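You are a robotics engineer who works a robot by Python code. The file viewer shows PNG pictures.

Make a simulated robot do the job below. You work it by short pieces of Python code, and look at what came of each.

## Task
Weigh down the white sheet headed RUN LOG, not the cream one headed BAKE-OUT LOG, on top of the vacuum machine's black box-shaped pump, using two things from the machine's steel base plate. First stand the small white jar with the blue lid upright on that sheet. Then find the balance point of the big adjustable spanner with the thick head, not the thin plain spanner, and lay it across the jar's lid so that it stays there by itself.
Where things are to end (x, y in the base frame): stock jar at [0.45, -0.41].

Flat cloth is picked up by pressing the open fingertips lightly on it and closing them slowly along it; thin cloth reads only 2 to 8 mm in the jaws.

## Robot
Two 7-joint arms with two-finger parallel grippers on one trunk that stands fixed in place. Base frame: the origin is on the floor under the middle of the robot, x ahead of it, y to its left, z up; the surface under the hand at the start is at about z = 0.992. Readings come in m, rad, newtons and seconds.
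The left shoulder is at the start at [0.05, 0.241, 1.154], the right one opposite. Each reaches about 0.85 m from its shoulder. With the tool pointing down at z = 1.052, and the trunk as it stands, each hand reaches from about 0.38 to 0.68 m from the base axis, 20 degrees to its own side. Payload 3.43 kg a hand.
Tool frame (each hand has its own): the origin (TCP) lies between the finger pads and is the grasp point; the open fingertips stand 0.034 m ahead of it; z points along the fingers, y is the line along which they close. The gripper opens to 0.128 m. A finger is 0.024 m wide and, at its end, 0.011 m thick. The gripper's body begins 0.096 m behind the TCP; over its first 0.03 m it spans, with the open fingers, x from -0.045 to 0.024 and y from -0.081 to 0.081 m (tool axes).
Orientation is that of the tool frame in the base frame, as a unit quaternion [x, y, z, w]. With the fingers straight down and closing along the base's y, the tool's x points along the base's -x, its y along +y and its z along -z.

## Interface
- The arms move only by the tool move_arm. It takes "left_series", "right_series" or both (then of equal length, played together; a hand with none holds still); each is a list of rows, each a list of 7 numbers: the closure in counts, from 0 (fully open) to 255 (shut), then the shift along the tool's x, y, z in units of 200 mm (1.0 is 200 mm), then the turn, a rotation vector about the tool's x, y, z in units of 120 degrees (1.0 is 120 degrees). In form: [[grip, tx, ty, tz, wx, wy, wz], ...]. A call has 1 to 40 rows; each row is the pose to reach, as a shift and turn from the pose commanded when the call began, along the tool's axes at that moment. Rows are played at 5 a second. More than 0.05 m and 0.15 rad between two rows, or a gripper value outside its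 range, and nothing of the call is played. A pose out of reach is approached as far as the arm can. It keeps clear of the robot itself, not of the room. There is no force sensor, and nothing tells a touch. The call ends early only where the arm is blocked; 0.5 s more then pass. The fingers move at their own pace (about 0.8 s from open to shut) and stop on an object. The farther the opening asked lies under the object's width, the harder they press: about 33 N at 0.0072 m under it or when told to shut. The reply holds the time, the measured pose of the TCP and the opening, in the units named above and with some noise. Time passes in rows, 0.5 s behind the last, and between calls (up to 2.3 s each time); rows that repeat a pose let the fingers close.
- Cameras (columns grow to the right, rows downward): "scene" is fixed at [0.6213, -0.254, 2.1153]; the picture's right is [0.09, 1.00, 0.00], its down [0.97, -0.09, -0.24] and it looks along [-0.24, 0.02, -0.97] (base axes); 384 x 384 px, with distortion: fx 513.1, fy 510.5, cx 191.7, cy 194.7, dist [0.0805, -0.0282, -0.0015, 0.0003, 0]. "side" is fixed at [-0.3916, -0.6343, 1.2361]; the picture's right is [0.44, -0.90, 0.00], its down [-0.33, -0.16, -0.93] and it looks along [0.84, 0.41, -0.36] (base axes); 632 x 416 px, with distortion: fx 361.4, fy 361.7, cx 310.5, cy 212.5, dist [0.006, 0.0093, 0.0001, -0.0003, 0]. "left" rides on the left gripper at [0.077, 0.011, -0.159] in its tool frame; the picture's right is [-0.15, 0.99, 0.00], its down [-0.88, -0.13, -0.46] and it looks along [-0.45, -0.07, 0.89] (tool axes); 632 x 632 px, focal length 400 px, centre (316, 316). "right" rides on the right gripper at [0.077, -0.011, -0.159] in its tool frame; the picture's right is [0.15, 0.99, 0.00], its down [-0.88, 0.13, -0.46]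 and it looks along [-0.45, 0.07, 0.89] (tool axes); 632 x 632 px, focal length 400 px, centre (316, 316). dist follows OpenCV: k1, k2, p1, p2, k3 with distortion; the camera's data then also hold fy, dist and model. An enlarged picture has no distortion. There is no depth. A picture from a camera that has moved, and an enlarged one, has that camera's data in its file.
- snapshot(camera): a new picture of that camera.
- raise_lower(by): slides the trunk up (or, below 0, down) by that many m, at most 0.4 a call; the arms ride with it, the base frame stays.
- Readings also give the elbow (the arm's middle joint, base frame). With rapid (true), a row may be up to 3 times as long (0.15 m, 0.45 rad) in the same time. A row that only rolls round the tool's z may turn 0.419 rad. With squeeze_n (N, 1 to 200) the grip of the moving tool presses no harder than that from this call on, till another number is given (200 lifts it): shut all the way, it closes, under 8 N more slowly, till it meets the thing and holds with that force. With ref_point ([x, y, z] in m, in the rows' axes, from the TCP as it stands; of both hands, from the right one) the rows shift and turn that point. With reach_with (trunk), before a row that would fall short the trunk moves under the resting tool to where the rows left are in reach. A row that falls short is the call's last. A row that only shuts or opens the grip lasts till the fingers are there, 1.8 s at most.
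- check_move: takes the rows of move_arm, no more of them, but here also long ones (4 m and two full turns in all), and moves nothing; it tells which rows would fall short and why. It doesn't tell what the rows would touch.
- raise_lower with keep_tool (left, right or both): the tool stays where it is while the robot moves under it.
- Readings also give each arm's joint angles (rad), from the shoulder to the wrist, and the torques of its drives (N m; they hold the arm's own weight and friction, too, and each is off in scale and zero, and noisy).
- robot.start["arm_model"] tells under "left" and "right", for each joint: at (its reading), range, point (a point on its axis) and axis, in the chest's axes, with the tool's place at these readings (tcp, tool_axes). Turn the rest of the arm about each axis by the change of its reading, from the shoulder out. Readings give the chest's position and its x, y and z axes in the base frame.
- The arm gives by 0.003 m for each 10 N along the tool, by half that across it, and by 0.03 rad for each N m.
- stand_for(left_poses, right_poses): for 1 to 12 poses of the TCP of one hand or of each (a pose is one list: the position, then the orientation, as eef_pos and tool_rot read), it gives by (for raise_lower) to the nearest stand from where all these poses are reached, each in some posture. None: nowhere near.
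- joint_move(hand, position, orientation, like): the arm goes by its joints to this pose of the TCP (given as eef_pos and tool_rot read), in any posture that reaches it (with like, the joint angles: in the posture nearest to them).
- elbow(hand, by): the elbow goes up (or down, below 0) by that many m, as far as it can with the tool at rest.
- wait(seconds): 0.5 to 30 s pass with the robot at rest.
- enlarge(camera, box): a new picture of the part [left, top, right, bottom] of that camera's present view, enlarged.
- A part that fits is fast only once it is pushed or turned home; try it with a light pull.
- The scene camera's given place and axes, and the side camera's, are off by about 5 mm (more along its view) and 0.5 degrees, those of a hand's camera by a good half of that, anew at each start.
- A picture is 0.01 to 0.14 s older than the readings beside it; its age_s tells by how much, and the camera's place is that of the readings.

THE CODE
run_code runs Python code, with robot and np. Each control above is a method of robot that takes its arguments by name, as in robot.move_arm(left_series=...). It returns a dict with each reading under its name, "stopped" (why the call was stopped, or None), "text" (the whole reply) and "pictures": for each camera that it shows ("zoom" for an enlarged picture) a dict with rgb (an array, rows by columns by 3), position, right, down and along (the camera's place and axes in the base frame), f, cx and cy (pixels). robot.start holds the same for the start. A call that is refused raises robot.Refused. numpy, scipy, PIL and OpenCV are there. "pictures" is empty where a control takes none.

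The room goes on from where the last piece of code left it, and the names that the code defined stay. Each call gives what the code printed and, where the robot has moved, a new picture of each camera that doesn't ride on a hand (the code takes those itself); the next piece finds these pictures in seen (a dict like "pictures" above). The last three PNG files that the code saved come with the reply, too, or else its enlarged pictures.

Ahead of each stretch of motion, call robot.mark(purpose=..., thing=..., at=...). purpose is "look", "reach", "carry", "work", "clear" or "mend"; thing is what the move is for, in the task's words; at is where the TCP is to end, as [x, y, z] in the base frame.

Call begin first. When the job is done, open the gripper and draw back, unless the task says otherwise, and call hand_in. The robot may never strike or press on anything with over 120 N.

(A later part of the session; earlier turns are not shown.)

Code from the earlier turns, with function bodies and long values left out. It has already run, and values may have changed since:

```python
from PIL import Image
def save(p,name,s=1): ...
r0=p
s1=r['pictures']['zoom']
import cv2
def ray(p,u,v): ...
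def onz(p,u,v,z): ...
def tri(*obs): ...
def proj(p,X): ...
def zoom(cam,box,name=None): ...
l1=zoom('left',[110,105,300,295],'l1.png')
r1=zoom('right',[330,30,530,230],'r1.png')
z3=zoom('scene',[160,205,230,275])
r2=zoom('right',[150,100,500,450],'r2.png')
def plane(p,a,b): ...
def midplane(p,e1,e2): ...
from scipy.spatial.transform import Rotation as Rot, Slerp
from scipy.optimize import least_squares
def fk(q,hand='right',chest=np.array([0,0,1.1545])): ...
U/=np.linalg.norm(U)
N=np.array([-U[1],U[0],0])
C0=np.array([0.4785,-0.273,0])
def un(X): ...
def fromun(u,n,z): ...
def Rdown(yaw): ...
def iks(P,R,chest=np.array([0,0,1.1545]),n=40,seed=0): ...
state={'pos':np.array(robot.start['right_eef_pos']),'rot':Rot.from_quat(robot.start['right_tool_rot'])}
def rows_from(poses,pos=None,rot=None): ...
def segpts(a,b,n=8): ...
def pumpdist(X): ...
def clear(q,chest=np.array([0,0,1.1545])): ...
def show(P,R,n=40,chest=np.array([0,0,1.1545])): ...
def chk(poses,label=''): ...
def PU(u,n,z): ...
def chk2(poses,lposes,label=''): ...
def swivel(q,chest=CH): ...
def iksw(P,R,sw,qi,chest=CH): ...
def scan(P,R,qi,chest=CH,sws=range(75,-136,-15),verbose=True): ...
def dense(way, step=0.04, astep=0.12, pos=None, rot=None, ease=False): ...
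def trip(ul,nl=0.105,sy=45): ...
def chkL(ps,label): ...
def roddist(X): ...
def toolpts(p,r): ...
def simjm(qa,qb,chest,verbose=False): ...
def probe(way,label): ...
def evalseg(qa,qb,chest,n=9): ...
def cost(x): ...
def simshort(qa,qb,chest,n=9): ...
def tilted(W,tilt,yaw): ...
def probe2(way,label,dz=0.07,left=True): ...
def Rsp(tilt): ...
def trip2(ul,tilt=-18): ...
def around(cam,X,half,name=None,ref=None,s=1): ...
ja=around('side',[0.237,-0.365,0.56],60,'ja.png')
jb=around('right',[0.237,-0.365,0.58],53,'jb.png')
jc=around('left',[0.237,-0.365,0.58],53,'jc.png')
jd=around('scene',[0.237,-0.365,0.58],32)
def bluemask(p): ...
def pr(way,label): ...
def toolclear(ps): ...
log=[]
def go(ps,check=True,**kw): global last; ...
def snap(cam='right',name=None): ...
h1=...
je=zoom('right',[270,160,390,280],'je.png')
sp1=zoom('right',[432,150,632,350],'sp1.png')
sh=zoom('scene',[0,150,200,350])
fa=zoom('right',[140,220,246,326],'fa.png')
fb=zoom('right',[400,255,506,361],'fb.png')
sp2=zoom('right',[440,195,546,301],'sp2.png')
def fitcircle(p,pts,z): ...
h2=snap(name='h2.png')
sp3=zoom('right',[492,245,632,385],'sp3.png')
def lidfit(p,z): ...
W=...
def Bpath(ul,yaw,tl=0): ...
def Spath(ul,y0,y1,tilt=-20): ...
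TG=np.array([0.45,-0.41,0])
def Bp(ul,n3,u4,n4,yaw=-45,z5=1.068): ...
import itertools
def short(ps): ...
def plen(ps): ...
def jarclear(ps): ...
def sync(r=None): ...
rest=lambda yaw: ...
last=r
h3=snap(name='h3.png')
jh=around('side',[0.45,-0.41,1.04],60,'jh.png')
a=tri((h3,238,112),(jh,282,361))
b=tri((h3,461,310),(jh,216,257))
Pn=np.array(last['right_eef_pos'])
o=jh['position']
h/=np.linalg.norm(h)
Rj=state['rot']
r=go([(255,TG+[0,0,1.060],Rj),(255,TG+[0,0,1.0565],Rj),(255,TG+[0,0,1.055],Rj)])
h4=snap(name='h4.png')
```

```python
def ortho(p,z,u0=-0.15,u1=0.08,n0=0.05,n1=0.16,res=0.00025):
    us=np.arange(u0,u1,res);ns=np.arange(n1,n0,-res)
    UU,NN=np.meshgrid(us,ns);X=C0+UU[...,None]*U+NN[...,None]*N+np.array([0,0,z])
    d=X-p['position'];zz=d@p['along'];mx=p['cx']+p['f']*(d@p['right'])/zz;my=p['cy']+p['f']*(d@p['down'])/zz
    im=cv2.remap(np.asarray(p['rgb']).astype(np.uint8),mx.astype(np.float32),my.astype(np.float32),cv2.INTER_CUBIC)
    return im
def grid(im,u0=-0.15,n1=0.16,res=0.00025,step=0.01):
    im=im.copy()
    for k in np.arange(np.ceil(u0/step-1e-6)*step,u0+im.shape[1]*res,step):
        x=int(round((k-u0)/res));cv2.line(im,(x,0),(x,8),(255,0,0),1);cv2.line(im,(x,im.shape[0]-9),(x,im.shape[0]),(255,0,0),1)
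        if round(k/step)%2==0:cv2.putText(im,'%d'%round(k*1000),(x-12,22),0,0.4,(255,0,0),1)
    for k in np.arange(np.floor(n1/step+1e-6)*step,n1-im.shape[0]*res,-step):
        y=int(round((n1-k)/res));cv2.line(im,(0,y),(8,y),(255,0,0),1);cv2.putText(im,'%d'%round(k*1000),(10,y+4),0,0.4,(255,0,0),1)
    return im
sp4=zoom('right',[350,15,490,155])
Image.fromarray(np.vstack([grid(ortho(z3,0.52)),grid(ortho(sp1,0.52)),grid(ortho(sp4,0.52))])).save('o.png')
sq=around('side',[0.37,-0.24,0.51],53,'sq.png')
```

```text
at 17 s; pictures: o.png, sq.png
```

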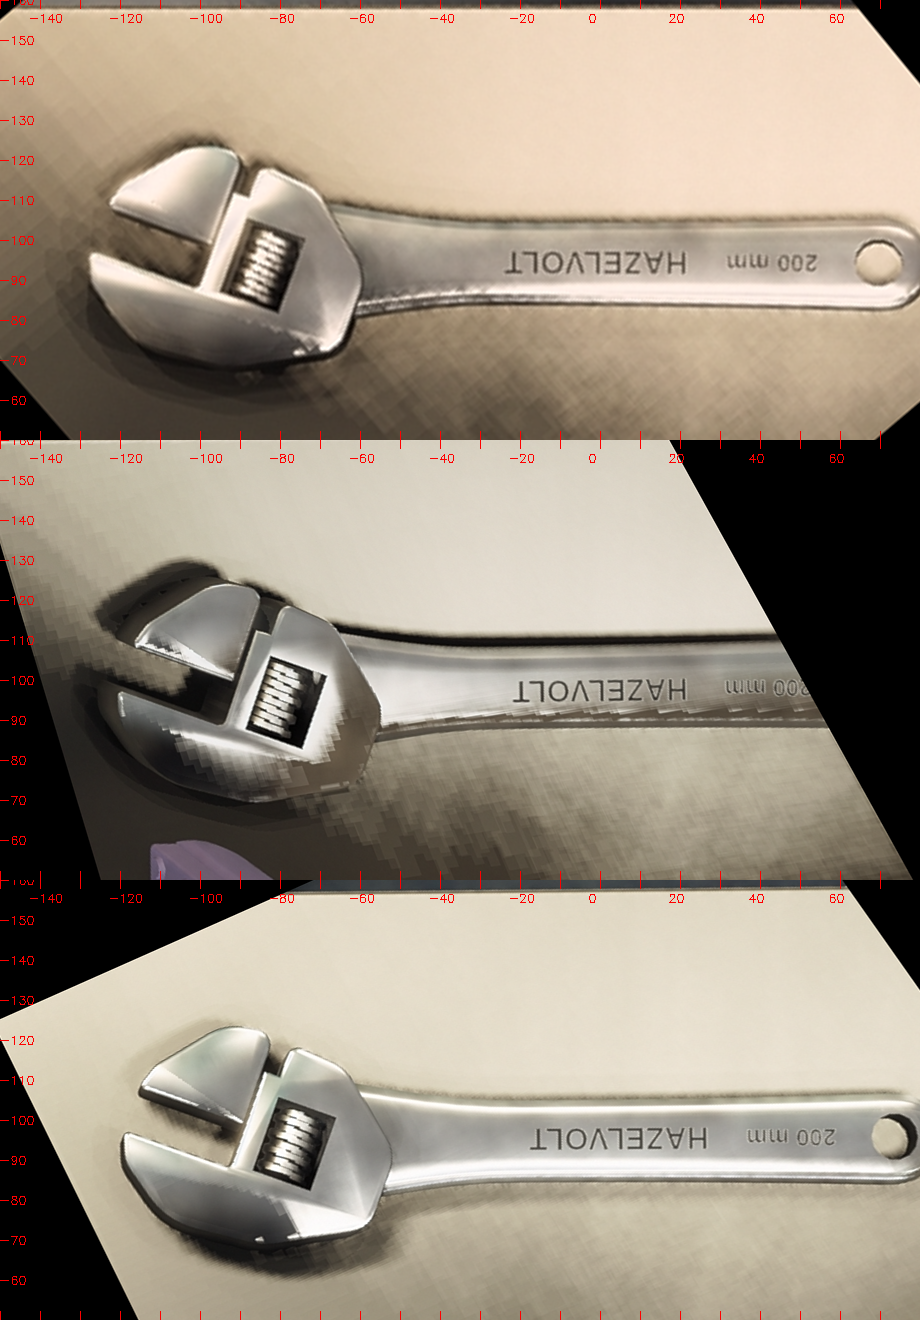

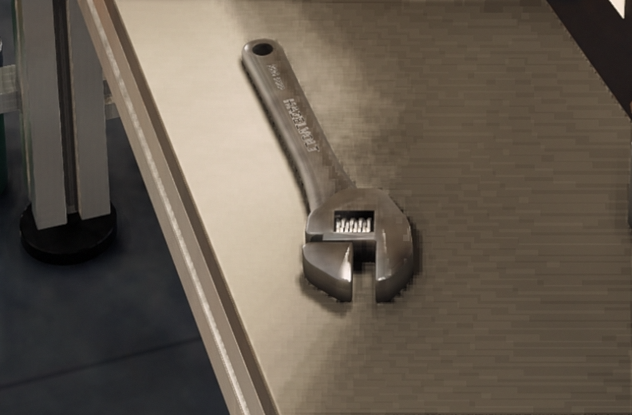

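```python
PL=0.503
def tcp_for(utip,n,ztip,R): return PU(utip,n,ztip)-R.apply([0,0,0.034])
def Sp(ul,tilt,y1=-30,y2=0):
    R=Rsp(tilt);Gs=tcp_for(-0.032,0.097,PL+0.006,R)
    pre=tcp_for(-0.075,0.104,PL+0.06,R)
    return [(95,TG+[0,0,1.135],Rj),(110,PU(-0.19,-0.04,1.145),Rj),(140,PU(ul+0.04,0.01,1.10),Rdown(y1)),(140,PU(ul,0.075,1.0),Rdown(y1)),(140,PU(ul+0.005,0.112,0.88),Rdown(y2)),(140,PU(-0.24,0.118,0.71),Rsp(tilt/2)),(140,pre,R)],Gs,R
for ul,tilt,y1,y2 in itertools.product((-0.33,-0.35),(-18,-21),(-30,0),(0,)):
    w,Gs,R=Sp(ul,tilt,y1,y2);ps=dense(w,ease=True)
    print(ul,tilt,y1,y2,len(ps),round(toolclear(ps),3),short(ps+[(140,Gs+[0,0,0.025],R),(140,Gs,R)]))
```

```text
-0.33 -18 -30 0 29 0.021 OK
-0.33 -18 0 0 29 0.015 OK
-0.33 -21 -30 0 29 0.021 OK
-0.33 -21 0 0 29 0.015 OK
-0.35 -18 -30 0 29 0.022 OK
-0.35 -18 0 0 29 0.015 OK
-0.35 -21 -30 0 29 0.022 OK
-0.35 -21 0 0 29 0.015 OK
at 17 s; pictures: scene, side
```

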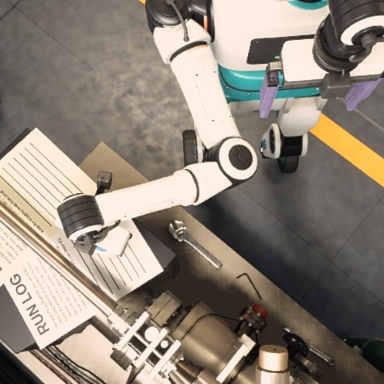

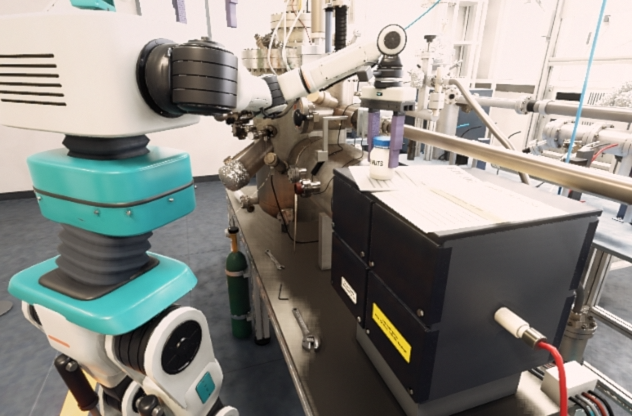

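```python
robot.mark(purpose='clear',thing='small white jar with the blue lid',at=[0.45,-0.41,1.14])
P0=state['pos'].copy()
ps=[(85,P0,Rj),(85,TG+[0,0,1.072],Rj),(85,TG+[0,0,1.105],Rj),(85,TG+[0,0,1.13],Rj),(85,TG+[-0.003,0,1.14],Rj)]
r=go(ps)
h5=snap(name='h5.png')
jj=around('side',[0.45,-0.41,1.05],60,'jj.png')
```

```text
t 18.6 stopped None pos [0.4474, -0.4116, 1.1407] un [-0.1192 -0.0772  1.1407] err [ 0.0004 -0.0016  0.0007] roterr [ 0.0028 -0.0049 -0.0022] gap 0.0851
 q [1.632, -0.339, 1.169, 1.588, 1.503, 1.991, 2.391] tau [14.51, -0.25, -6.32, -0.87, -0.01, 0.14, 0.1] elbow [0.3486, -0.1558, 1.2522] chest [-0.0004, -0.0011, 1.2265]
at 19 s; pictures: scene, side, h5.png, jj.png
```

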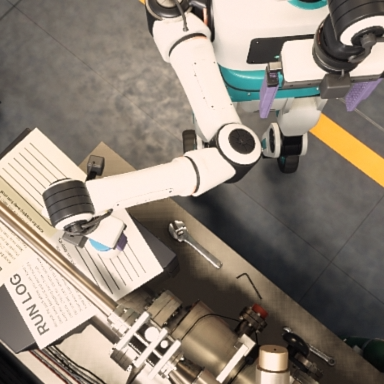

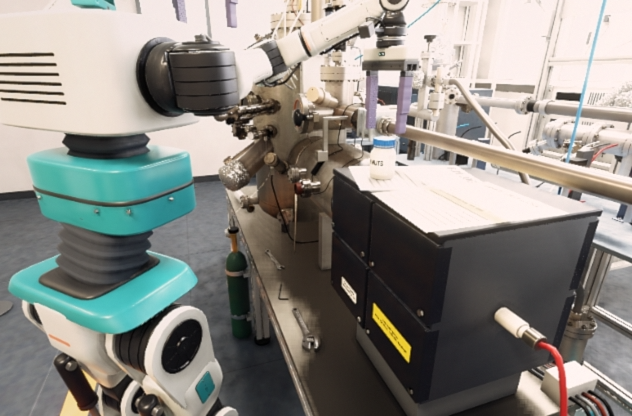

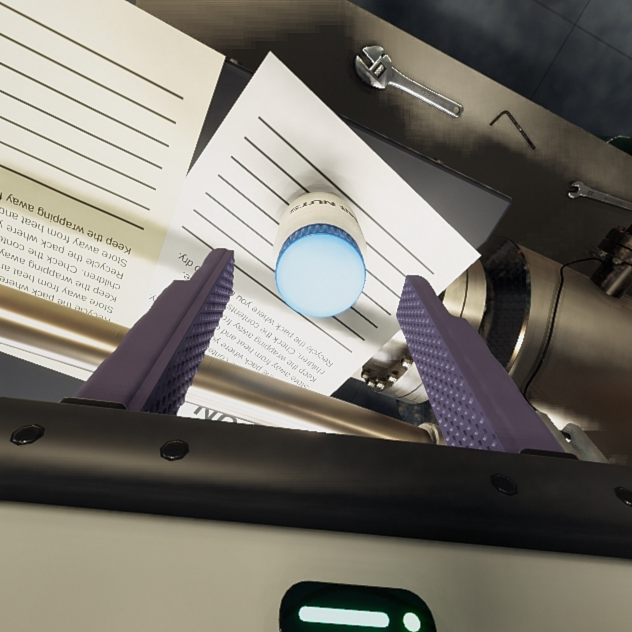

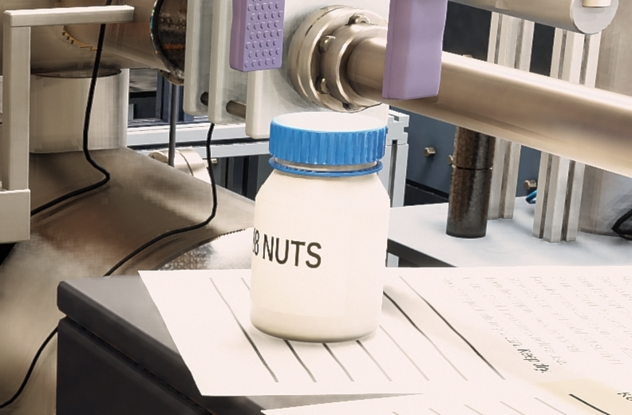

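```python
jk=zoom('right',[265,200,385,320],'jk.png')
TILT=-18
R=Rsp(TILT)
pre=tcp_for(-0.05,0.100,PL+0.045,R)
w=[(110,PU(-0.19,-0.04,1.14),Rj),(140,PU(-0.295,0.01,1.10),Rdown(-30)),(140,PU(-0.335,0.078,1.0),Rdown(-30)),(140,PU(-0.33,0.115,0.88),Rdown(-10)),(140,PU(-0.24,0.122,0.71),Rsp(TILT/2)),(140,pre,R)]
ps=dense(w,ease=True)
print([round(toolclear([p]),3) for p in ps])
Gs=tcp_for(-0.032,0.097,PL+0.006,R)
s=short(ps+[(140,Gs+[0,0,0.02],R),(140,Gs,R)]);print(len(ps),s)
if s=='OK' and toolclear(ps)>0.017:
    robot.mark(purpose='reach',thing='big adjustable spanner',at=[float(x) for x in Gs])
    r=go(ps)
    h6=snap(name='h6.png')
    sr=around('side',PU(-0.04,0.097,0.54),60,'sr.png')
```

```text
[np.float64(0.068), np.float64(0.085), np.float64(0.101), np.float64(0.104), np.float64(0.089), np.float64(0.071), np.float64(0.049), np.float64(0.041), np.float64(0.056), np.float64(0.064), np.float64(0.044), np.float64(0.03), np.float64(0.032), np.float64(0.034), np.float64(0.034), np.float64(0.034), np.float64(0.034), np.float64(0.034), np.float64(0.035), np.float64(0.037), np.float64(0.041), np.float64(0.04), np.float64(0.038), np.float64(0.034), np.float64(0.029), np.float64(0.024), np.float64(0.02), np.float64(0.019)]
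28 OK
t 24.6 stopped None pos [0.3652, -0.244, 0.582] un [-0.0606  0.1     0.582 ] err [-0.0001 -0.      0.0017] roterr [0.0028 0.0012 0.0009] gap 0.0581
 q [1.094, -0.288, 2.541, 1.349, 2.435, 0.756, 0.45] tau [11.84, -0.58, -2.42, 0.97, 0.15, 0.42, -0.07] elbow [0.3096, -0.1616, 1.0745] chest [-0.0005, 0.0006, 1.2285]
at 25 s; pictures: scene, side, jk.png, h6.png, sr.png
```

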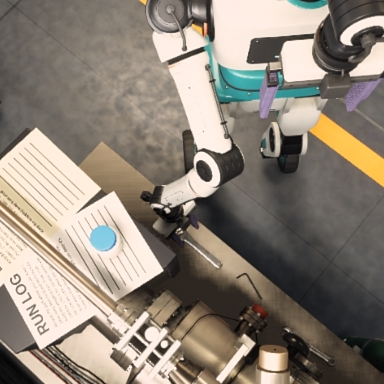

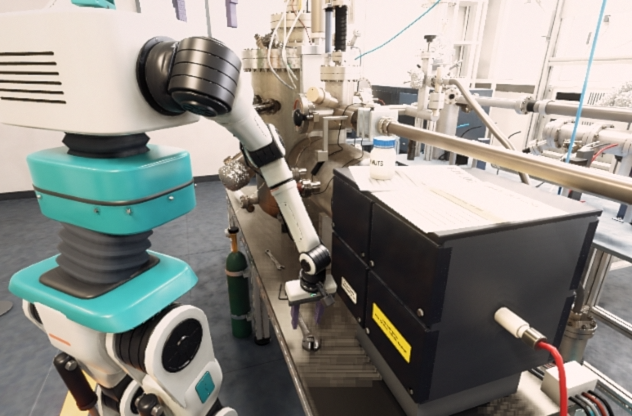

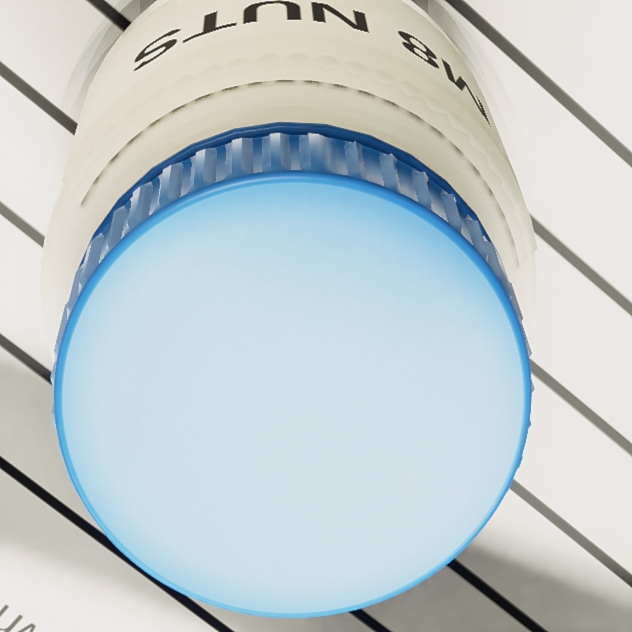

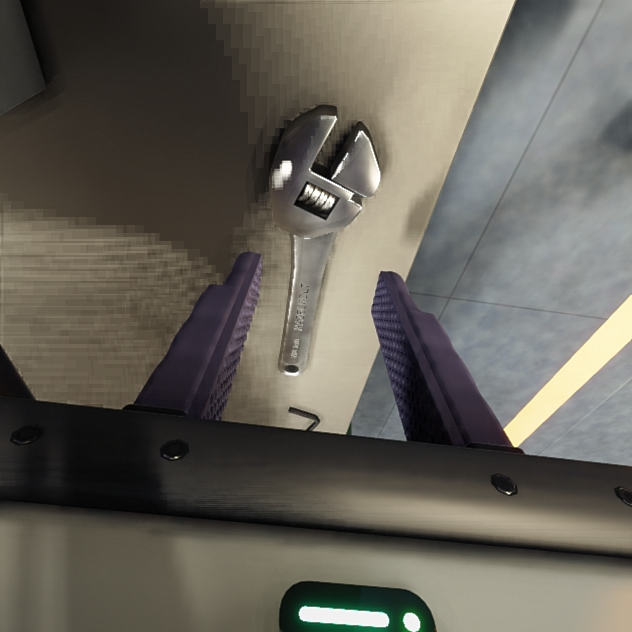

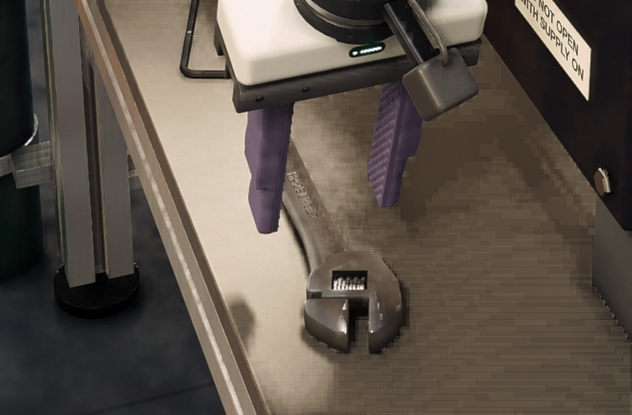

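```python
Ppre=np.array(last['right_eef_pos']);Rpre=Rot.from_quat(last['right_tool_rot'])
sp5=zoom('right',[250,95,400,245],'sp5.png')
sp6=zoom('right',[225,225,405,405],'sp6.png')
sr2=around('side',PU(-0.06,0.097,0.53),53,'sr2.png',s=2)
```

```text
at 25 s; pictures: sp5.png, sp6.png, sr2.png
```

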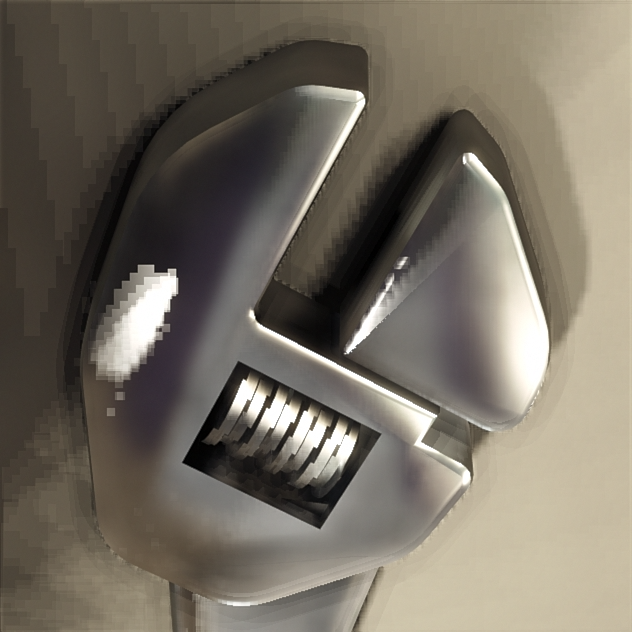

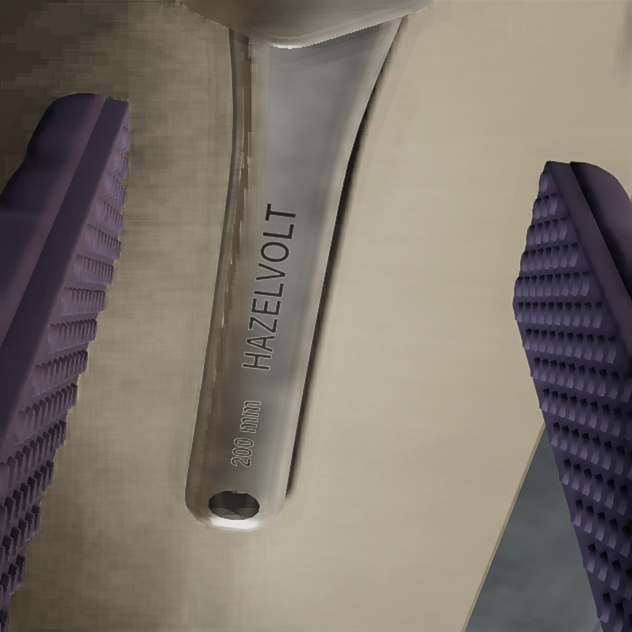

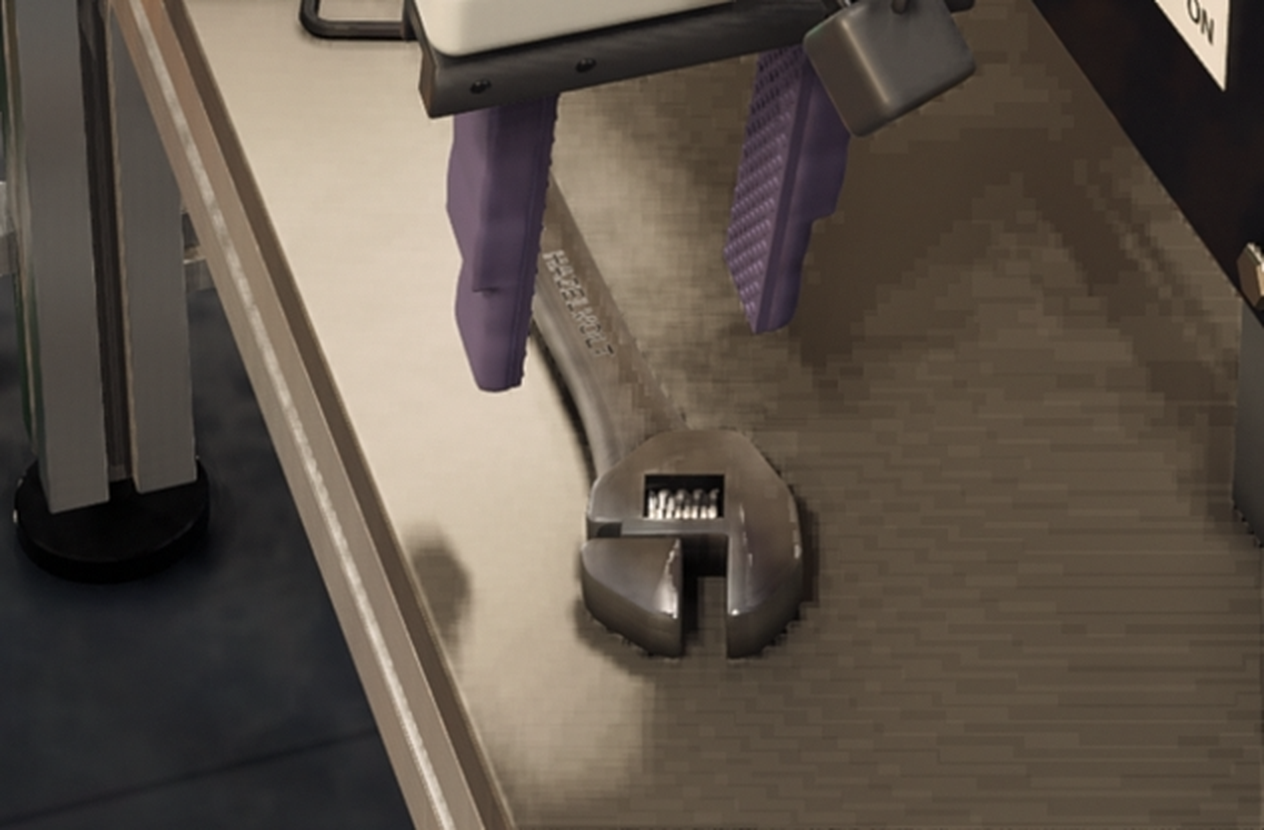

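```python
def camR(p):
    M=np.array([p['right'],p['down'],p['along']]).T;u_,_,v_=np.linalg.svd(M);return u_@v_
# nominal mount from the pictures that came with moves
Ms=[];Rs_=[]
for rr in [robot.start]+log:
    if 'right' in rr.get('pictures',{}):
        p=rr['pictures']['right'];Rt=Rot.from_quat(rr['right_tool_rot']);Ms.append(Rt.inv().apply(p['position']-np.array(rr['right_eef_pos'])));Rs_.append(Rt.inv()*Rot.from_matrix(camR(p)))
print(len(Ms),np.array(Ms))
pairs=[(r0,robot.start),(h1,log[0]),(h2,log[1]),(h3,log[3]),(h4,log[4]),(h5,log[5]),(h6,log[6])]
Ms=[];Rs_=[]
for p,rr in pairs:
    Rt=Rot.from_quat(rr['right_tool_rot']);Ms.append(Rt.inv().apply(p['position']-np.array(rr['right_eef_pos'])));Rs_.append(Rt.inv()*Rot.from_matrix(camR(p)))
print(np.array(Ms));Mt=np.mean(Ms,0);MR=Rot.concatenate(Rs_).mean();print(Mt,[np.round((x*MR.inv()).magnitude(),4) for x in Rs_])
print([p['position'] for p in (h6,sp5,sp6)],[p['position'] for p in (h1,je,sp1,sp2,fa)])
```

```text
1 [[ 0.0758 -0.0115 -0.1565]]
[[ 0.0758 -0.0115 -0.1565]
 [ 0.078  -0.0122 -0.1571]
 [ 0.0762 -0.0122 -0.159 ]
 [ 0.0767 -0.0121 -0.1582]
 [ 0.0773 -0.0105 -0.1576]
 [ 0.0777 -0.0104 -0.1587]
 [ 0.0759 -0.0108 -0.1571]]
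[ 0.0768 -0.0114 -0.1577] [np.float64(0.0019), np.float64(0.0033), np.float64(0.0011), np.float64(0.0017), np.float64(0.0035), np.float64(0.003), np.float64(0.0021)]
[array([ 0.2874, -0.3371,  0.7078]), array([ 0.2874, -0.3371,  0.7078]), array([ 0.2874, -0.3371,  0.7078])] [array([ 0.1701, -0.3241,  0.8687]), array([ 0.1701, -0.3241,  0.8687]), array([ 0.1701, -0.3241,  0.8687]), array([ 0.1701, -0.3241,  0.8687]), array([ 0.1701, -0.3241,  0.8687])]
at 25 s; pictures: none, as the robot has not moved
```

```python
Mt=np.array([0.077,-0.011,-0.159])
def toolof(p):
    Rt=Rot.from_matrix(camR(p))*MR.inv();return p['position']-Rt.apply(Mt),Rt
OBS=[] # (point name or ('tool',set,xyz), cam, set, pic, u, v, sigma px)
def ob(name,*L):
    for cam,st,p,u,v in L:OBS.append((name,cam,st,p,u,v))
names=['w0','w1','w2','w3']
new5=[(381,433),(320,530),(182,464),(239,361)];news=[(644,519),(645,475),(724,474),(724,518)]
for nm,w,a,b in zip(names,W,new5,news):
    ob(nm,('right','h1',*w[0]),('right','h2',*w[1]),('left','l',*w[2]),('scene','',*w[3]),('right','h6',sp5,*a),('side','',sr2,b[0]/2,b[1]/2))
ob('tipT',('right','h1',sp2,72,267),('right','h2',sp3,93,316),('right','h6',sp5,363,93),('side','',sr2,730/2,615/2))
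ob('tipB',('right','h1',sp2,44,243),('right','h2',sp3,48,269),('right','h6',sp5,364,48),('side','',sr2,729/2,657/2))
ob('hole',('left','l0',l1,554,425),('right','r0',r1,442,582),('scene','',z3,319.5,324),('side','',sq,262,48),('right','h6',sp6,234,505))
ob('Ttext',('right','h1',sp1,390,345),('right','h6',sp6,267,204),('scene','',z3,384/2,446/2))
ob('L1',('right','h3',h3,238,112),('side','',jh,282,361),('right','r0',r2,442,137),('scene','',sh,398/2,214/2))
ob('L2',('right','h3',h3,461,310),('side','',jh,216,257),('right','r0',r2,522,456),('scene','',sh,555/2,472/2))
ob('K1',('right','h3',h3,251,24),('side','',jh,206,374),('right','r0',r1,327,342),('scene','',sh,435/2,158/2),('right','h5',h5,270,51))
ob('K2',('right','h3',h3,521,289),('side','',jh,144,250),('scene','',sh,623/2,464/2),('right','h5',h5,481,258))
ob('lid0',('side','',ja,324.5,138),('right','r0b',jb,334,311),('left','l',jc,292,323.5),('scene','',jd,183,172),('right','h1',je,306,388))
SETS={'h1':h1,'h2':h2,'h6':h6,'r0':r0,'r0b':jb,'h3':h3,'h5':h5,'l':jc,'l0':l1}
TOOLOBS=[('right','h1',fa,300,143,[0.012,-0.0645,0.034]),('right','h1',fa,301,412,[-0.012,-0.0645,0.034]),('right','h1',fb,286,148,[0.012,0.0645,0.034]),('right','h1',fb,207,391,[-0.012,0.0645,0.034]),
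 ('right','h6',sp6,131,101,[0.012,-0.0295,0.034]),('right','h6',sp6,546,162,[0.012,0.0295,0.034]),('right','h6',sp6,512,310,[-0.012,0.0295,0.034]),
 ('side','h6',sr2,757/2,334/2,[0.012,-0.0295,0.034]),('side','h6',sr2,724/2,253/2,[-0.012,-0.0295,0.034]),('side','h6',sr2,523/2,386/2,[0.012,0.0295,0.034])]
def bundle():
    global CAMC,SETC,PTS
    pn=list(dict.fromkeys(o[0] for o in OBS));cams=['right','left','side','scene'];sets=list(SETS)
    X0=np.array([tri(*[(o[3],o[4],o[5]) for o in OBS if o[0]==n])[0] for n in pn])
    def unpack(x):
        return dict(zip(cams,x[:24].reshape(4,6))),dict(zip(sets,x[24:24+6*len(sets)].reshape(-1,6))),dict(zip(pn,x[24+6*len(sets):-1].reshape(-1,3))),x[-1]
    def res(x):
        c,s,P,b=unpack(x);o=[]
        for k in cams:o+=list(c[k]/(np.array([.003]*3+[.005]*3) if k in('right','left') else np.array([.005,.005,.01]+[.009]*3)))
        for k in sets:o+=list(s[k]/np.array([.0007]*3+[.0015]*3))
        for nm,cam,st,p,u,v in OBS:
            q=corr(p,cam,c,s.get(st) if cam in('right','left') else None);sg=2.0 if p['f']>1000 else 1.0
            o+=list((proj(q,P[nm])-[u,v])/sg)
        for cam,st,p,u,v,xt in TOOLOBS:
            Pt,Rt=toolof(SETS[st]);X=Pt+s[st][:3]+(Rot.from_rotvec(s[st][3:])*Rt).apply(np.array(xt)+[0,np.sign(xt[1])*b,0])
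            q=corr(p,cam,c,s[st] if cam=='right' else None);o+=list((proj(q,X)-[u,v])/(4.0 if cam=='right' else 2.0))
        o.append(b/0.0007)
        for k in('L1','L2','K1','K2'):o.append((P[k][2]-0.9925)/0.002)
        return np.array(o)
    x0=np.r_[np.zeros(24+6*len(sets)),X0.ravel(),0]
    s=least_squares(res,x0,x_scale=0.001,loss='soft_l1');CAMC,SETC,PTS,b=unpack(s.x)
    print('rms',np.sqrt(np.mean(s.fun**2)),'b',b)
    for k in cams:print(k,CAMC[k])
    for k in pn:print(k,PTS[k],un(PTS[k]))
def corr(p,cam,c=None,s=None):
    c=CAMC if c is None else c
    R0=camR(p);pos=p['position']+R0@c[cam][:3];R1=R0@Rot.from_rotvec(c[cam][3:]).as_matrix()
    if s is not None:
        D=Rot.from_rotvec(s[3:]).as_matrix();Pt=p['position']-(Rot.from_matrix(R0)*MR.inv()).apply(Mt)
        pos=Pt+s[:3]+D@(pos-Pt);R1=D@R1
    q=dict(p);q.update(position=pos,right=R1[:,0],down=R1[:,1],along=R1[:,2]);return q
bundle()
print('tool now',toolof(h6)[0]+SETC['h6'][:3],'cmd',state['pos'],'read',Ppre)
```

```text
rms 0.43093101400994765 b 0.0006350319773996641
right [-0.0024 -0.0026  0.0017 -0.0009  0.0037  0.0022]
left [ 0.001  -0.0002 -0.0009 -0.0019  0.0007  0.0099]
side [-0.0022  0.0012 -0.0081 -0.0007 -0.0011  0.0026]
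scene [ 0.0059  0.0024  0.0056 -0.0018 -0.0007 -0.0067]
w0 [ 0.3466 -0.2542  0.5145] [-0.081   0.1057  0.5145]
w1 [ 0.3604 -0.2476  0.5147] [-0.0666  0.1008  0.5147]
w2 [ 0.3688 -0.2654  0.5152] [-0.073   0.0822  0.5152]
w3 [ 0.3548 -0.2719  0.5147] [-0.0875  0.0874  0.5147]
tipT [ 0.3256 -0.288   0.5154] [-0.1197  0.0964  0.5154]
tipB [ 0.3254 -0.2881  0.502 ] [-0.1199  0.0964  0.502 ]
hole [ 0.4652 -0.1503  0.5086] [0.0764 0.097  0.5086]
Ttext [ 0.4017 -0.218   0.5105] [-0.0164  0.093   0.5105]
L1 [ 0.3619 -0.42    0.9924] [-0.1862 -0.0233  0.9924]
L2 [ 0.5173 -0.3377  0.9928] [-0.0176 -0.0734  0.9928]
K1 [ 0.3307 -0.3973  0.9924] [-0.1925  0.0147  0.9924]
K2 [ 0.517  -0.299   0.9927] [ 0.0093 -0.0455  0.9927]
lid0 [ 0.2352 -0.3634  0.5951] [-0.237   0.1058  0.5951]
tool now [ 0.3657 -0.2431  0.5801] cmd [ 0.3653 -0.244   0.5803] read [ 0.3652 -0.244   0.582 ]
at 25 s; pictures: none, as the robot has not moved
```

```python
c5=corr(sp5,'right',s=SETC['h6']);c6=corr(sp6,'right',s=SETC['h6']);cz=corr(z3,'scene')
kw=dict(u0=-0.135,u1=0.095)
Image.fromarray(np.vstack([grid(ortho(c5,0.5148,**kw),u0=-0.135),grid(ortho(c6,0.508,**kw),u0=-0.135),grid(ortho(cz,0.512,**kw),u0=-0.135)])).save('o.png')
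def poly(p,pts,z):
    Q=np.array([un(onz(p,u,v,z))[:2] for u,v in pts]);x,y=Q.T;x1,y1=np.roll(x,-1),np.roll(y,-1);c=x*y1-x1*y;A=c.sum()/2
    return abs(A)*1e6,np.array([((x+x1)*c).sum(),((y+y1)*c).sum()])/(6*A),Q
fx=poly(c5,[(366,92),(305,84),(170,150),(118,240),(88,350),(97,520),(120,565),(235,606),(395,565),(470,485),(470,470),(425,440),(440,412),(258,315)],0.5145)
mv=poly(c5,[(468,152),(510,200),(549,335),(545,385),(505,430),(470,425),(345,355)],0.5135)
wn=poly(c5,new5,0.5148)
hd=poly(c6,[(229,28),(290,60),(402,14),(350,150),(325,260),(285,510),(262,529),(208,529),(186,500),(215,290),(232,150)],0.5075)
for k,v in dict(fx=fx,mv=mv,wn=wn,hd=hd).items():print(k,round(v[0]),v[1])
print(hd[2]);print(fx[2][5:10])
for th,tl,wf in ((13.5,7.3,0.5),(14,6.5,0),(13.5,8,0.5)):
    ms=np.array([fx[0]*th,mv[0]*(th-1.5),-wn[0]*th*wf,hd[0]*tl*0.95]);cs=np.array([fx[1],mv[1],wn[1],hd[1]])
    print(th,tl,'g',ms.sum()*7.85e-3,'COM',ms@cs/ms.sum())
```

```text
fx 1879 [-0.0809  0.0895]
mv 458 [-0.0967  0.1125]
wn 305 [-0.0769  0.094 ]
hd 2931 [0.0171 0.0965]
[[-0.0504  0.0823]
 [-0.0459  0.0931]
 [-0.0581  0.1099]
 [-0.0289  0.1062]
 [-0.002   0.1059]
 [ 0.0772  0.1088]
 [ 0.0855  0.1044]
 [ 0.0881  0.0919]
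 [ 0.078   0.0859]
 [ 0.0099  0.0859]
 [-0.0251  0.0855]]
[[-0.0627  0.0722]
 [-0.0565  0.0757]
 [-0.0528  0.0915]
 [-0.0628  0.1113]
 [-0.0759  0.1183]]
13.5 7.3 g 385.59732365930256 COM [-0.0423  0.0948]
14 6.5 g 393.45573644925724 COM [-0.0473  0.0946]
13.5 8 g 400.8975808258737 COM [-0.04    0.0948]
at 25 s; pictures: o.png
```

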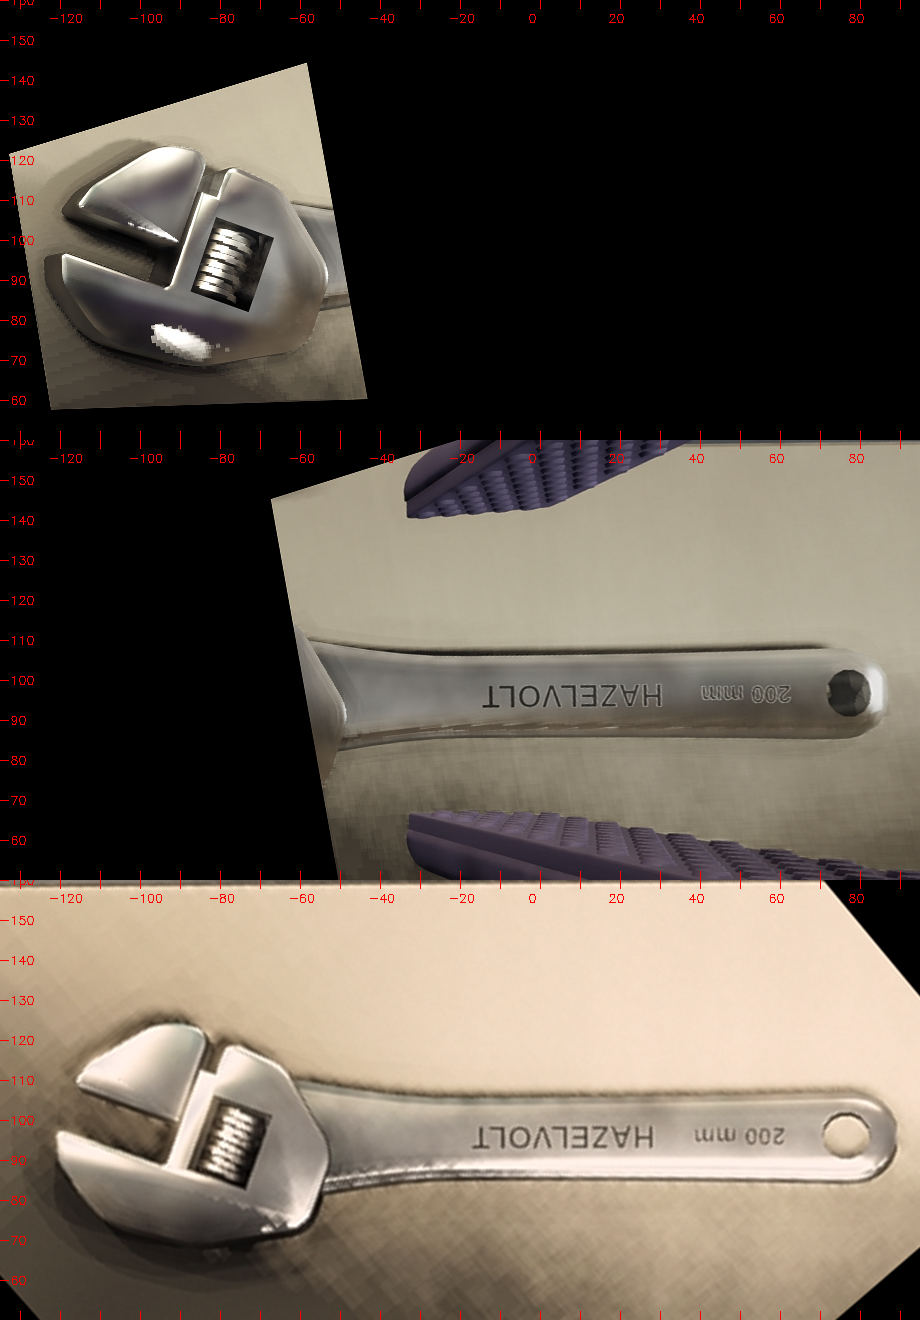

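```python
Rg=Rot.from_euler('z',0.3,degrees=True)*Rsp(TILT)   # Rdown(45) is 0.6 deg off U, which suits the handle
print(un(C0+Rg.apply([0,1,0]))[:2])
Rg=Rsp(TILT)
Gs=tcp_for(-0.029,0.0955,0.5064,Rg)
ps=[(150,tcp_for(-0.040,0.098,0.539,Rg),Rg),(165,tcp_for(-0.031,0.096,0.524,Rg),Rg),(172,tcp_for(-0.029,0.0955,0.512,Rg),Rg),(172,Gs,Rg)]
print(short(ps))
r=go(ps)
h7=snap(name='h7.png')
ss=around('side',PU(-0.05,0.097,0.52),53,'ss.png',s=2)
```

```text
[-0.0147  0.9999]
OK
t 25.7 stopped None pos [0.3841, -0.2318, 0.5395] un [-0.0386  0.0955  0.5395] err [0.0007 0.0007 0.0008] roterr [ 0.0048 -0.0043  0.0024] gap 0.0418
 q [0.941, -0.279, 2.429, 1.079, 2.395, 0.674, 0.635] tau [11.34, -0.48, -2.16, -0.01, 0.19, 0.25, 0.04] elbow [0.287, -0.167, 1.0374] chest [-0.0001, 0.0, 1.2269]
at 26 s; pictures: scene, side, h7.png, ss.png
```

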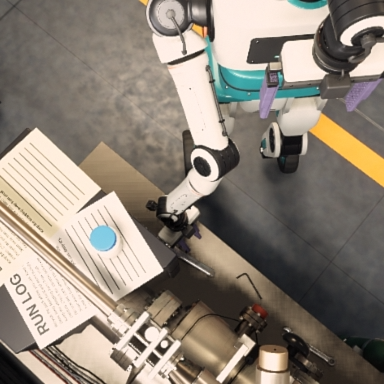

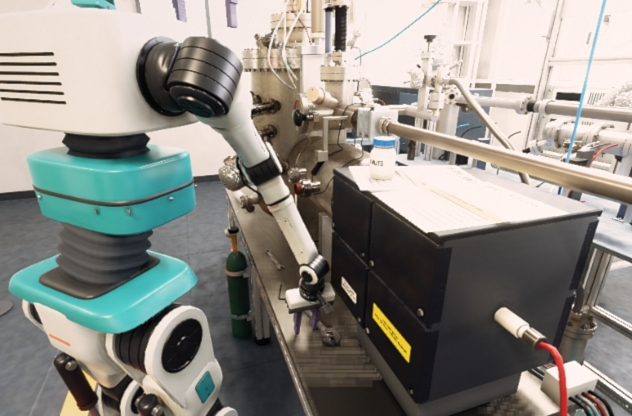

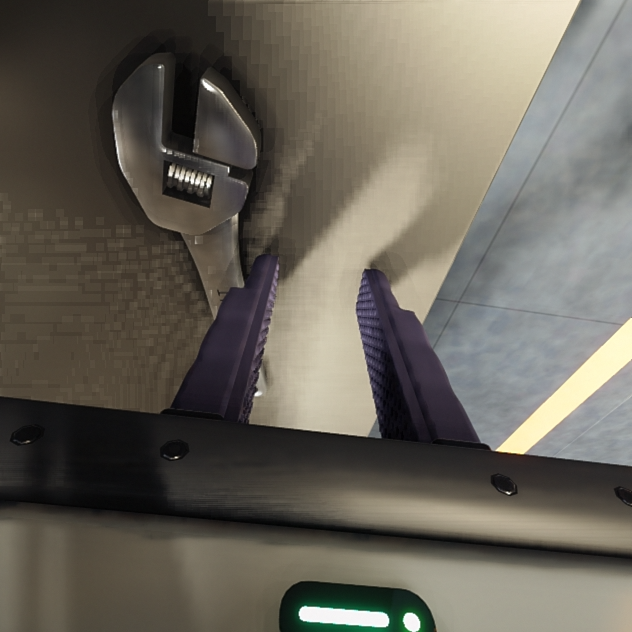

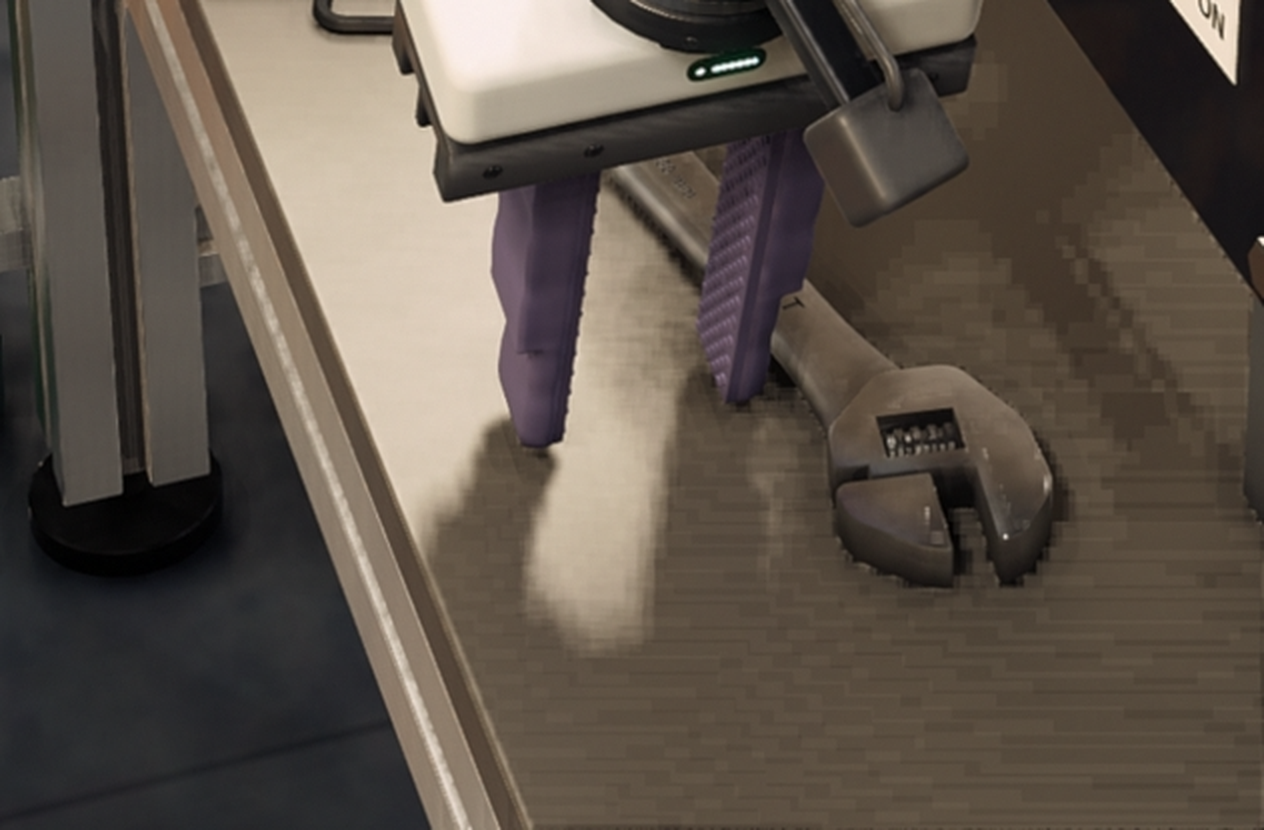

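```python
print(last['text'])
sp7=zoom('right',[70,40,300,270],'sp7.png')
sc=around('scene',PU(-0.01,0.07,0.51),45)
sl=around('left',PU(-0.01,0.07,0.51),70,'sl.png')
kw=dict(u0=-0.135,u1=0.095,n0=0.0,n1=0.13)
c7=corr(sp7,'right');c7b=corr(h7,'right')
Image.fromarray(np.vstack([grid(ortho(c7b,0.5148,**kw),u0=-0.135,n1=0.13),grid(ortho(corr(sc,'scene'),0.509,**kw),u0=-0.135,n1=0.13)])).save('o.png')
```

```text
t: 25.7
left_eef_pos: [0.303, -0.0351, 1.357]
left_tool_rot: [0.0, 1.0, 0.0, 0.0]
left_finger_gap: 0.1281
left_joint angles: [2.368, 0.019, -1.314, 1.216, 2.304, -2.012, 1.478]
left_joint torques: [9.37, 3.75, 4.46, -3.16, 0.01, -0.05, 0.05]
left_elbow: [0.2629, 0.2274, 1.4543]
right_eef_pos: [0.3841, -0.2318, 0.5395]
right_tool_rot: [-0.379, 0.912, 0.06, 0.148]
right_finger_gap: 0.0418
right_joint angles: [0.941, -0.279, 2.429, 1.079, 2.395, 0.674, 0.635]
right_joint torques: [11.34, -0.48, -2.16, -0.01, 0.19, 0.25, 0.04]
right_elbow: [0.287, -0.167, 1.0374]
right joints allow a turn about the tool's z of: [2.443, 0.0]
trunk travel left (down, up): [-0.399, 0.002]
chest position: [-0.0001, 0.0, 1.2269]
chest axes: [[1.0, 0.0, -0.0001], [0.0, 1.0, 0.0], [0.0001, 0.0, 1.0]]
at 26 s; pictures: sp7.png, sl.png, o.png
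```

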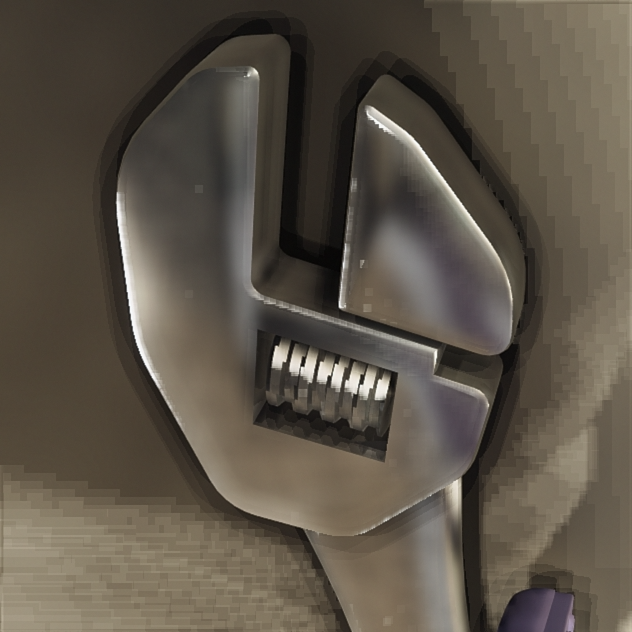

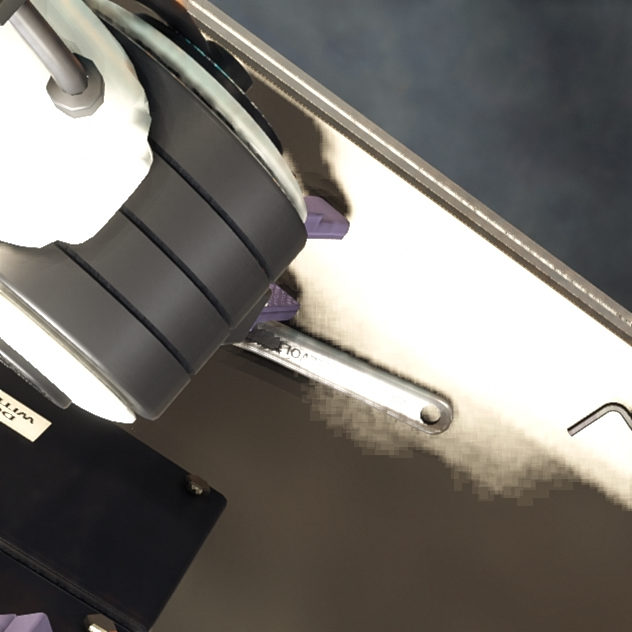

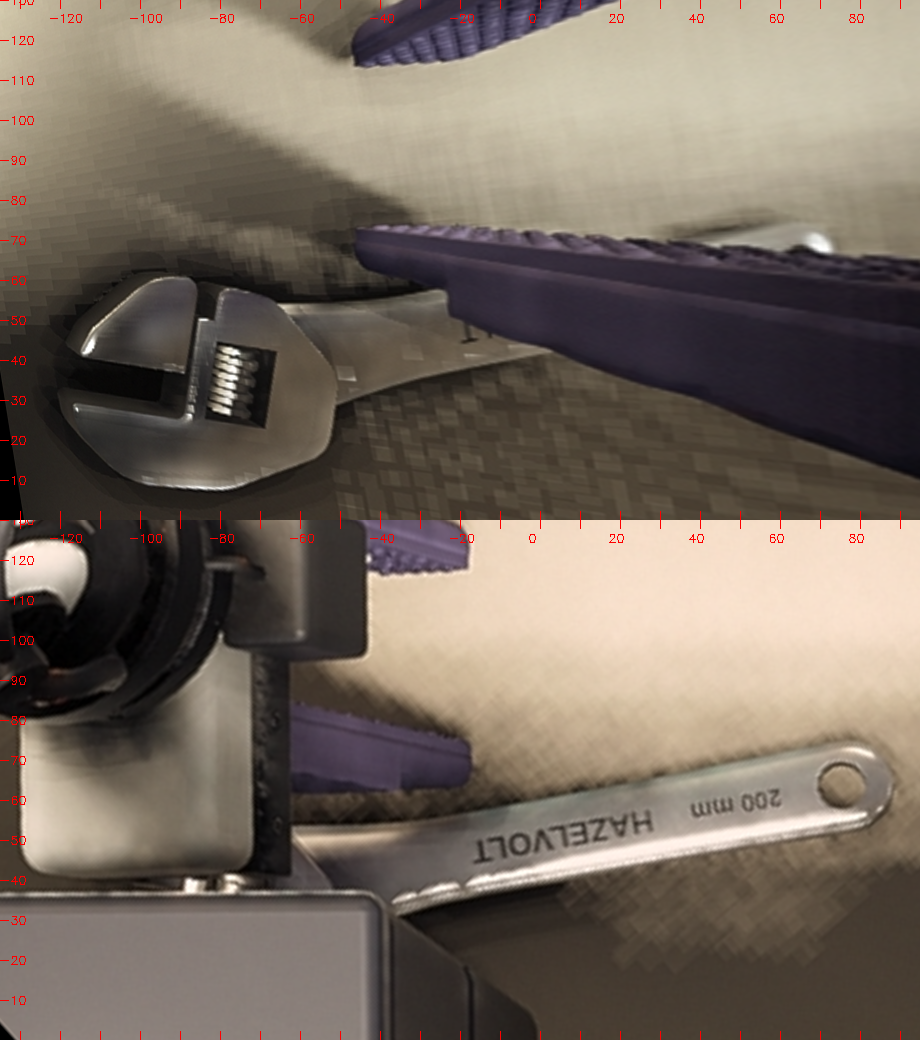

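```python
cl1=corr(l1,'left',s=SETC['l0']);cs1=corr(s1,'side');ch1=corr(h1,'right',s=SETC['h1'])
for o in [((cl1,65,343),(cs1,416,180),(ch1,363,405)),((cl1,340,520),(cs1,347,83)),((cl1,61,397),(cs1,402,141)),((cl1,81,383),(cs1,410,141)),((cl1,222,473),(cs1,373,93)),((cl1,363,528),(cs1,344,88))]:
    X,e=tri(*o);print(un(X),e)
ch3=corr(h3,'right',s=SETC['h3'])
for uv in [(562,216),(400,138),(205,42)]:print('top edge',un(onz(ch3,*uv,0.990)))
# spanner pose now
c7=corr(sp7,'right')
Wn=np.array([un(onz(c7,u,v,0.5148))[:2] for u,v in [(396,372),(385,462),(253,425),(258,330),(256,70)]])
Wo=np.array([un(PTS[k])[:2] for k in names+['tipT']])
hn=un(onz(corr(sc,'scene'),*proj(corr(sc,'scene'),PU(0.076,0.0638,0.509)),0.5086))[:2];hl=un(onz(corr(sl,'left'),430,414,0.5086))[:2];print('hole',hn,hl)
def rigid(A,B):
    a=A-A.mean(0);b=B-B.mean(0);th=np.arctan2((a[:,0]*b[:,1]-a[:,1]*b[:,0]).sum(),(a*b).sum());Rr=np.array([[np.cos(th),-np.sin(th)],[np.sin(th),np.cos(th)]]);return th,Rr,B.mean(0)-Rr@A.mean(0)
th,Rr,tt=rigid(np.vstack([Wo,un(PTS['hole'])[:2]]),np.vstack([Wn,(hn+hl)/2]));print(np.degrees(th),(Wo@Rr.T+tt-Wn))
print('COM',Rr@[-0.043,0.095]+tt)
for pt in [(-0.0504,0.0823),(-0.04,0.0842),(-0.025,0.0855),(-0.0565,0.0757),(-0.0528,0.0915),(-0.029,0.1062)]:print(pt,Rr@pt+tt)
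```

```text
[-0.1952  0.0035  0.6458] [0.0009, 0.0005, 0.0006]
[-0.0096  0.0039  0.6456] [0.0007, 0.0007]
[-0.1733  0.0008  0.682 ] [0.0093, 0.0093]
[-0.171   0.0004  0.6744] [0.0008, 0.0008]
[-0.0805  0.0016  0.6753] [0.0002, 0.0002]
[0.005  0.0014 0.6297] [0.0004, 0.0004]
top edge [0.0041 0.0019 0.99  ]
top edge [-0.1034  0.      0.99  ]
top edge [-0.211  -0.0011  0.99  ]
hole [0.076  0.0638] [0.0734 0.0643]
10.263215767183462 [[ 0.      0.0001]
 [ 0.     -0.    ]
 [-0.0002  0.    ]
 [-0.0002  0.0001]
 [-0.0007 -0.0004]]
COM [-0.0414  0.041 ]
(-0.0504, 0.0823) [-0.0465  0.0272]
(-0.04, 0.0842) [-0.0366  0.0309]
(-0.025, 0.0855) [-0.022   0.0349]
(-0.0565, 0.0757) [-0.0513  0.0196]
(-0.0528, 0.0915) [-0.0505  0.0358]
(-0.029, 0.1062) [-0.0297  0.0545]
at 26 s; pictures: none, as the robot has not moved
```

```python
G2=tcp_for(-0.0305,0.089,0.5064,Rg)
robot.mark(purpose='mend',thing='big adjustable spanner',at=[float(x) for x in G2])
up=tcp_for(-0.0305,0.0895,0.5235,Rg)
ps=[(172,tcp_for(-0.030,0.0945,0.521,Rg),Rg),(172,up,Rg),(0,up,Rg)]
r=go(ps)
h8=snap(name='h8.png')
sp8=zoom('right',[100,150,260,310],'sp8.png')
ss=around('side',PU(-0.05,0.05,0.57),65,'ss.png',s=2)
```

```text
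t 27.1 stopped None pos [0.3879, -0.237, 0.5582] un [-0.0395  0.0891  0.5582] err [0.0013 0.0008 0.0024] roterr [0.0054 0.0002 0.0011] gap 0.1281
 q [1.005, -0.29, 2.452, 1.171, 2.382, 0.705, 0.611] tau [11.03, 0.12, -2.77, -0.43, 0.0, 0.24, 0.04] elbow [0.2943, -0.1632, 1.0532] chest [-0.0003, 0.0001, 1.2272]
at 27 s; pictures: scene, side, h8.png, sp8.png, ss.png
```

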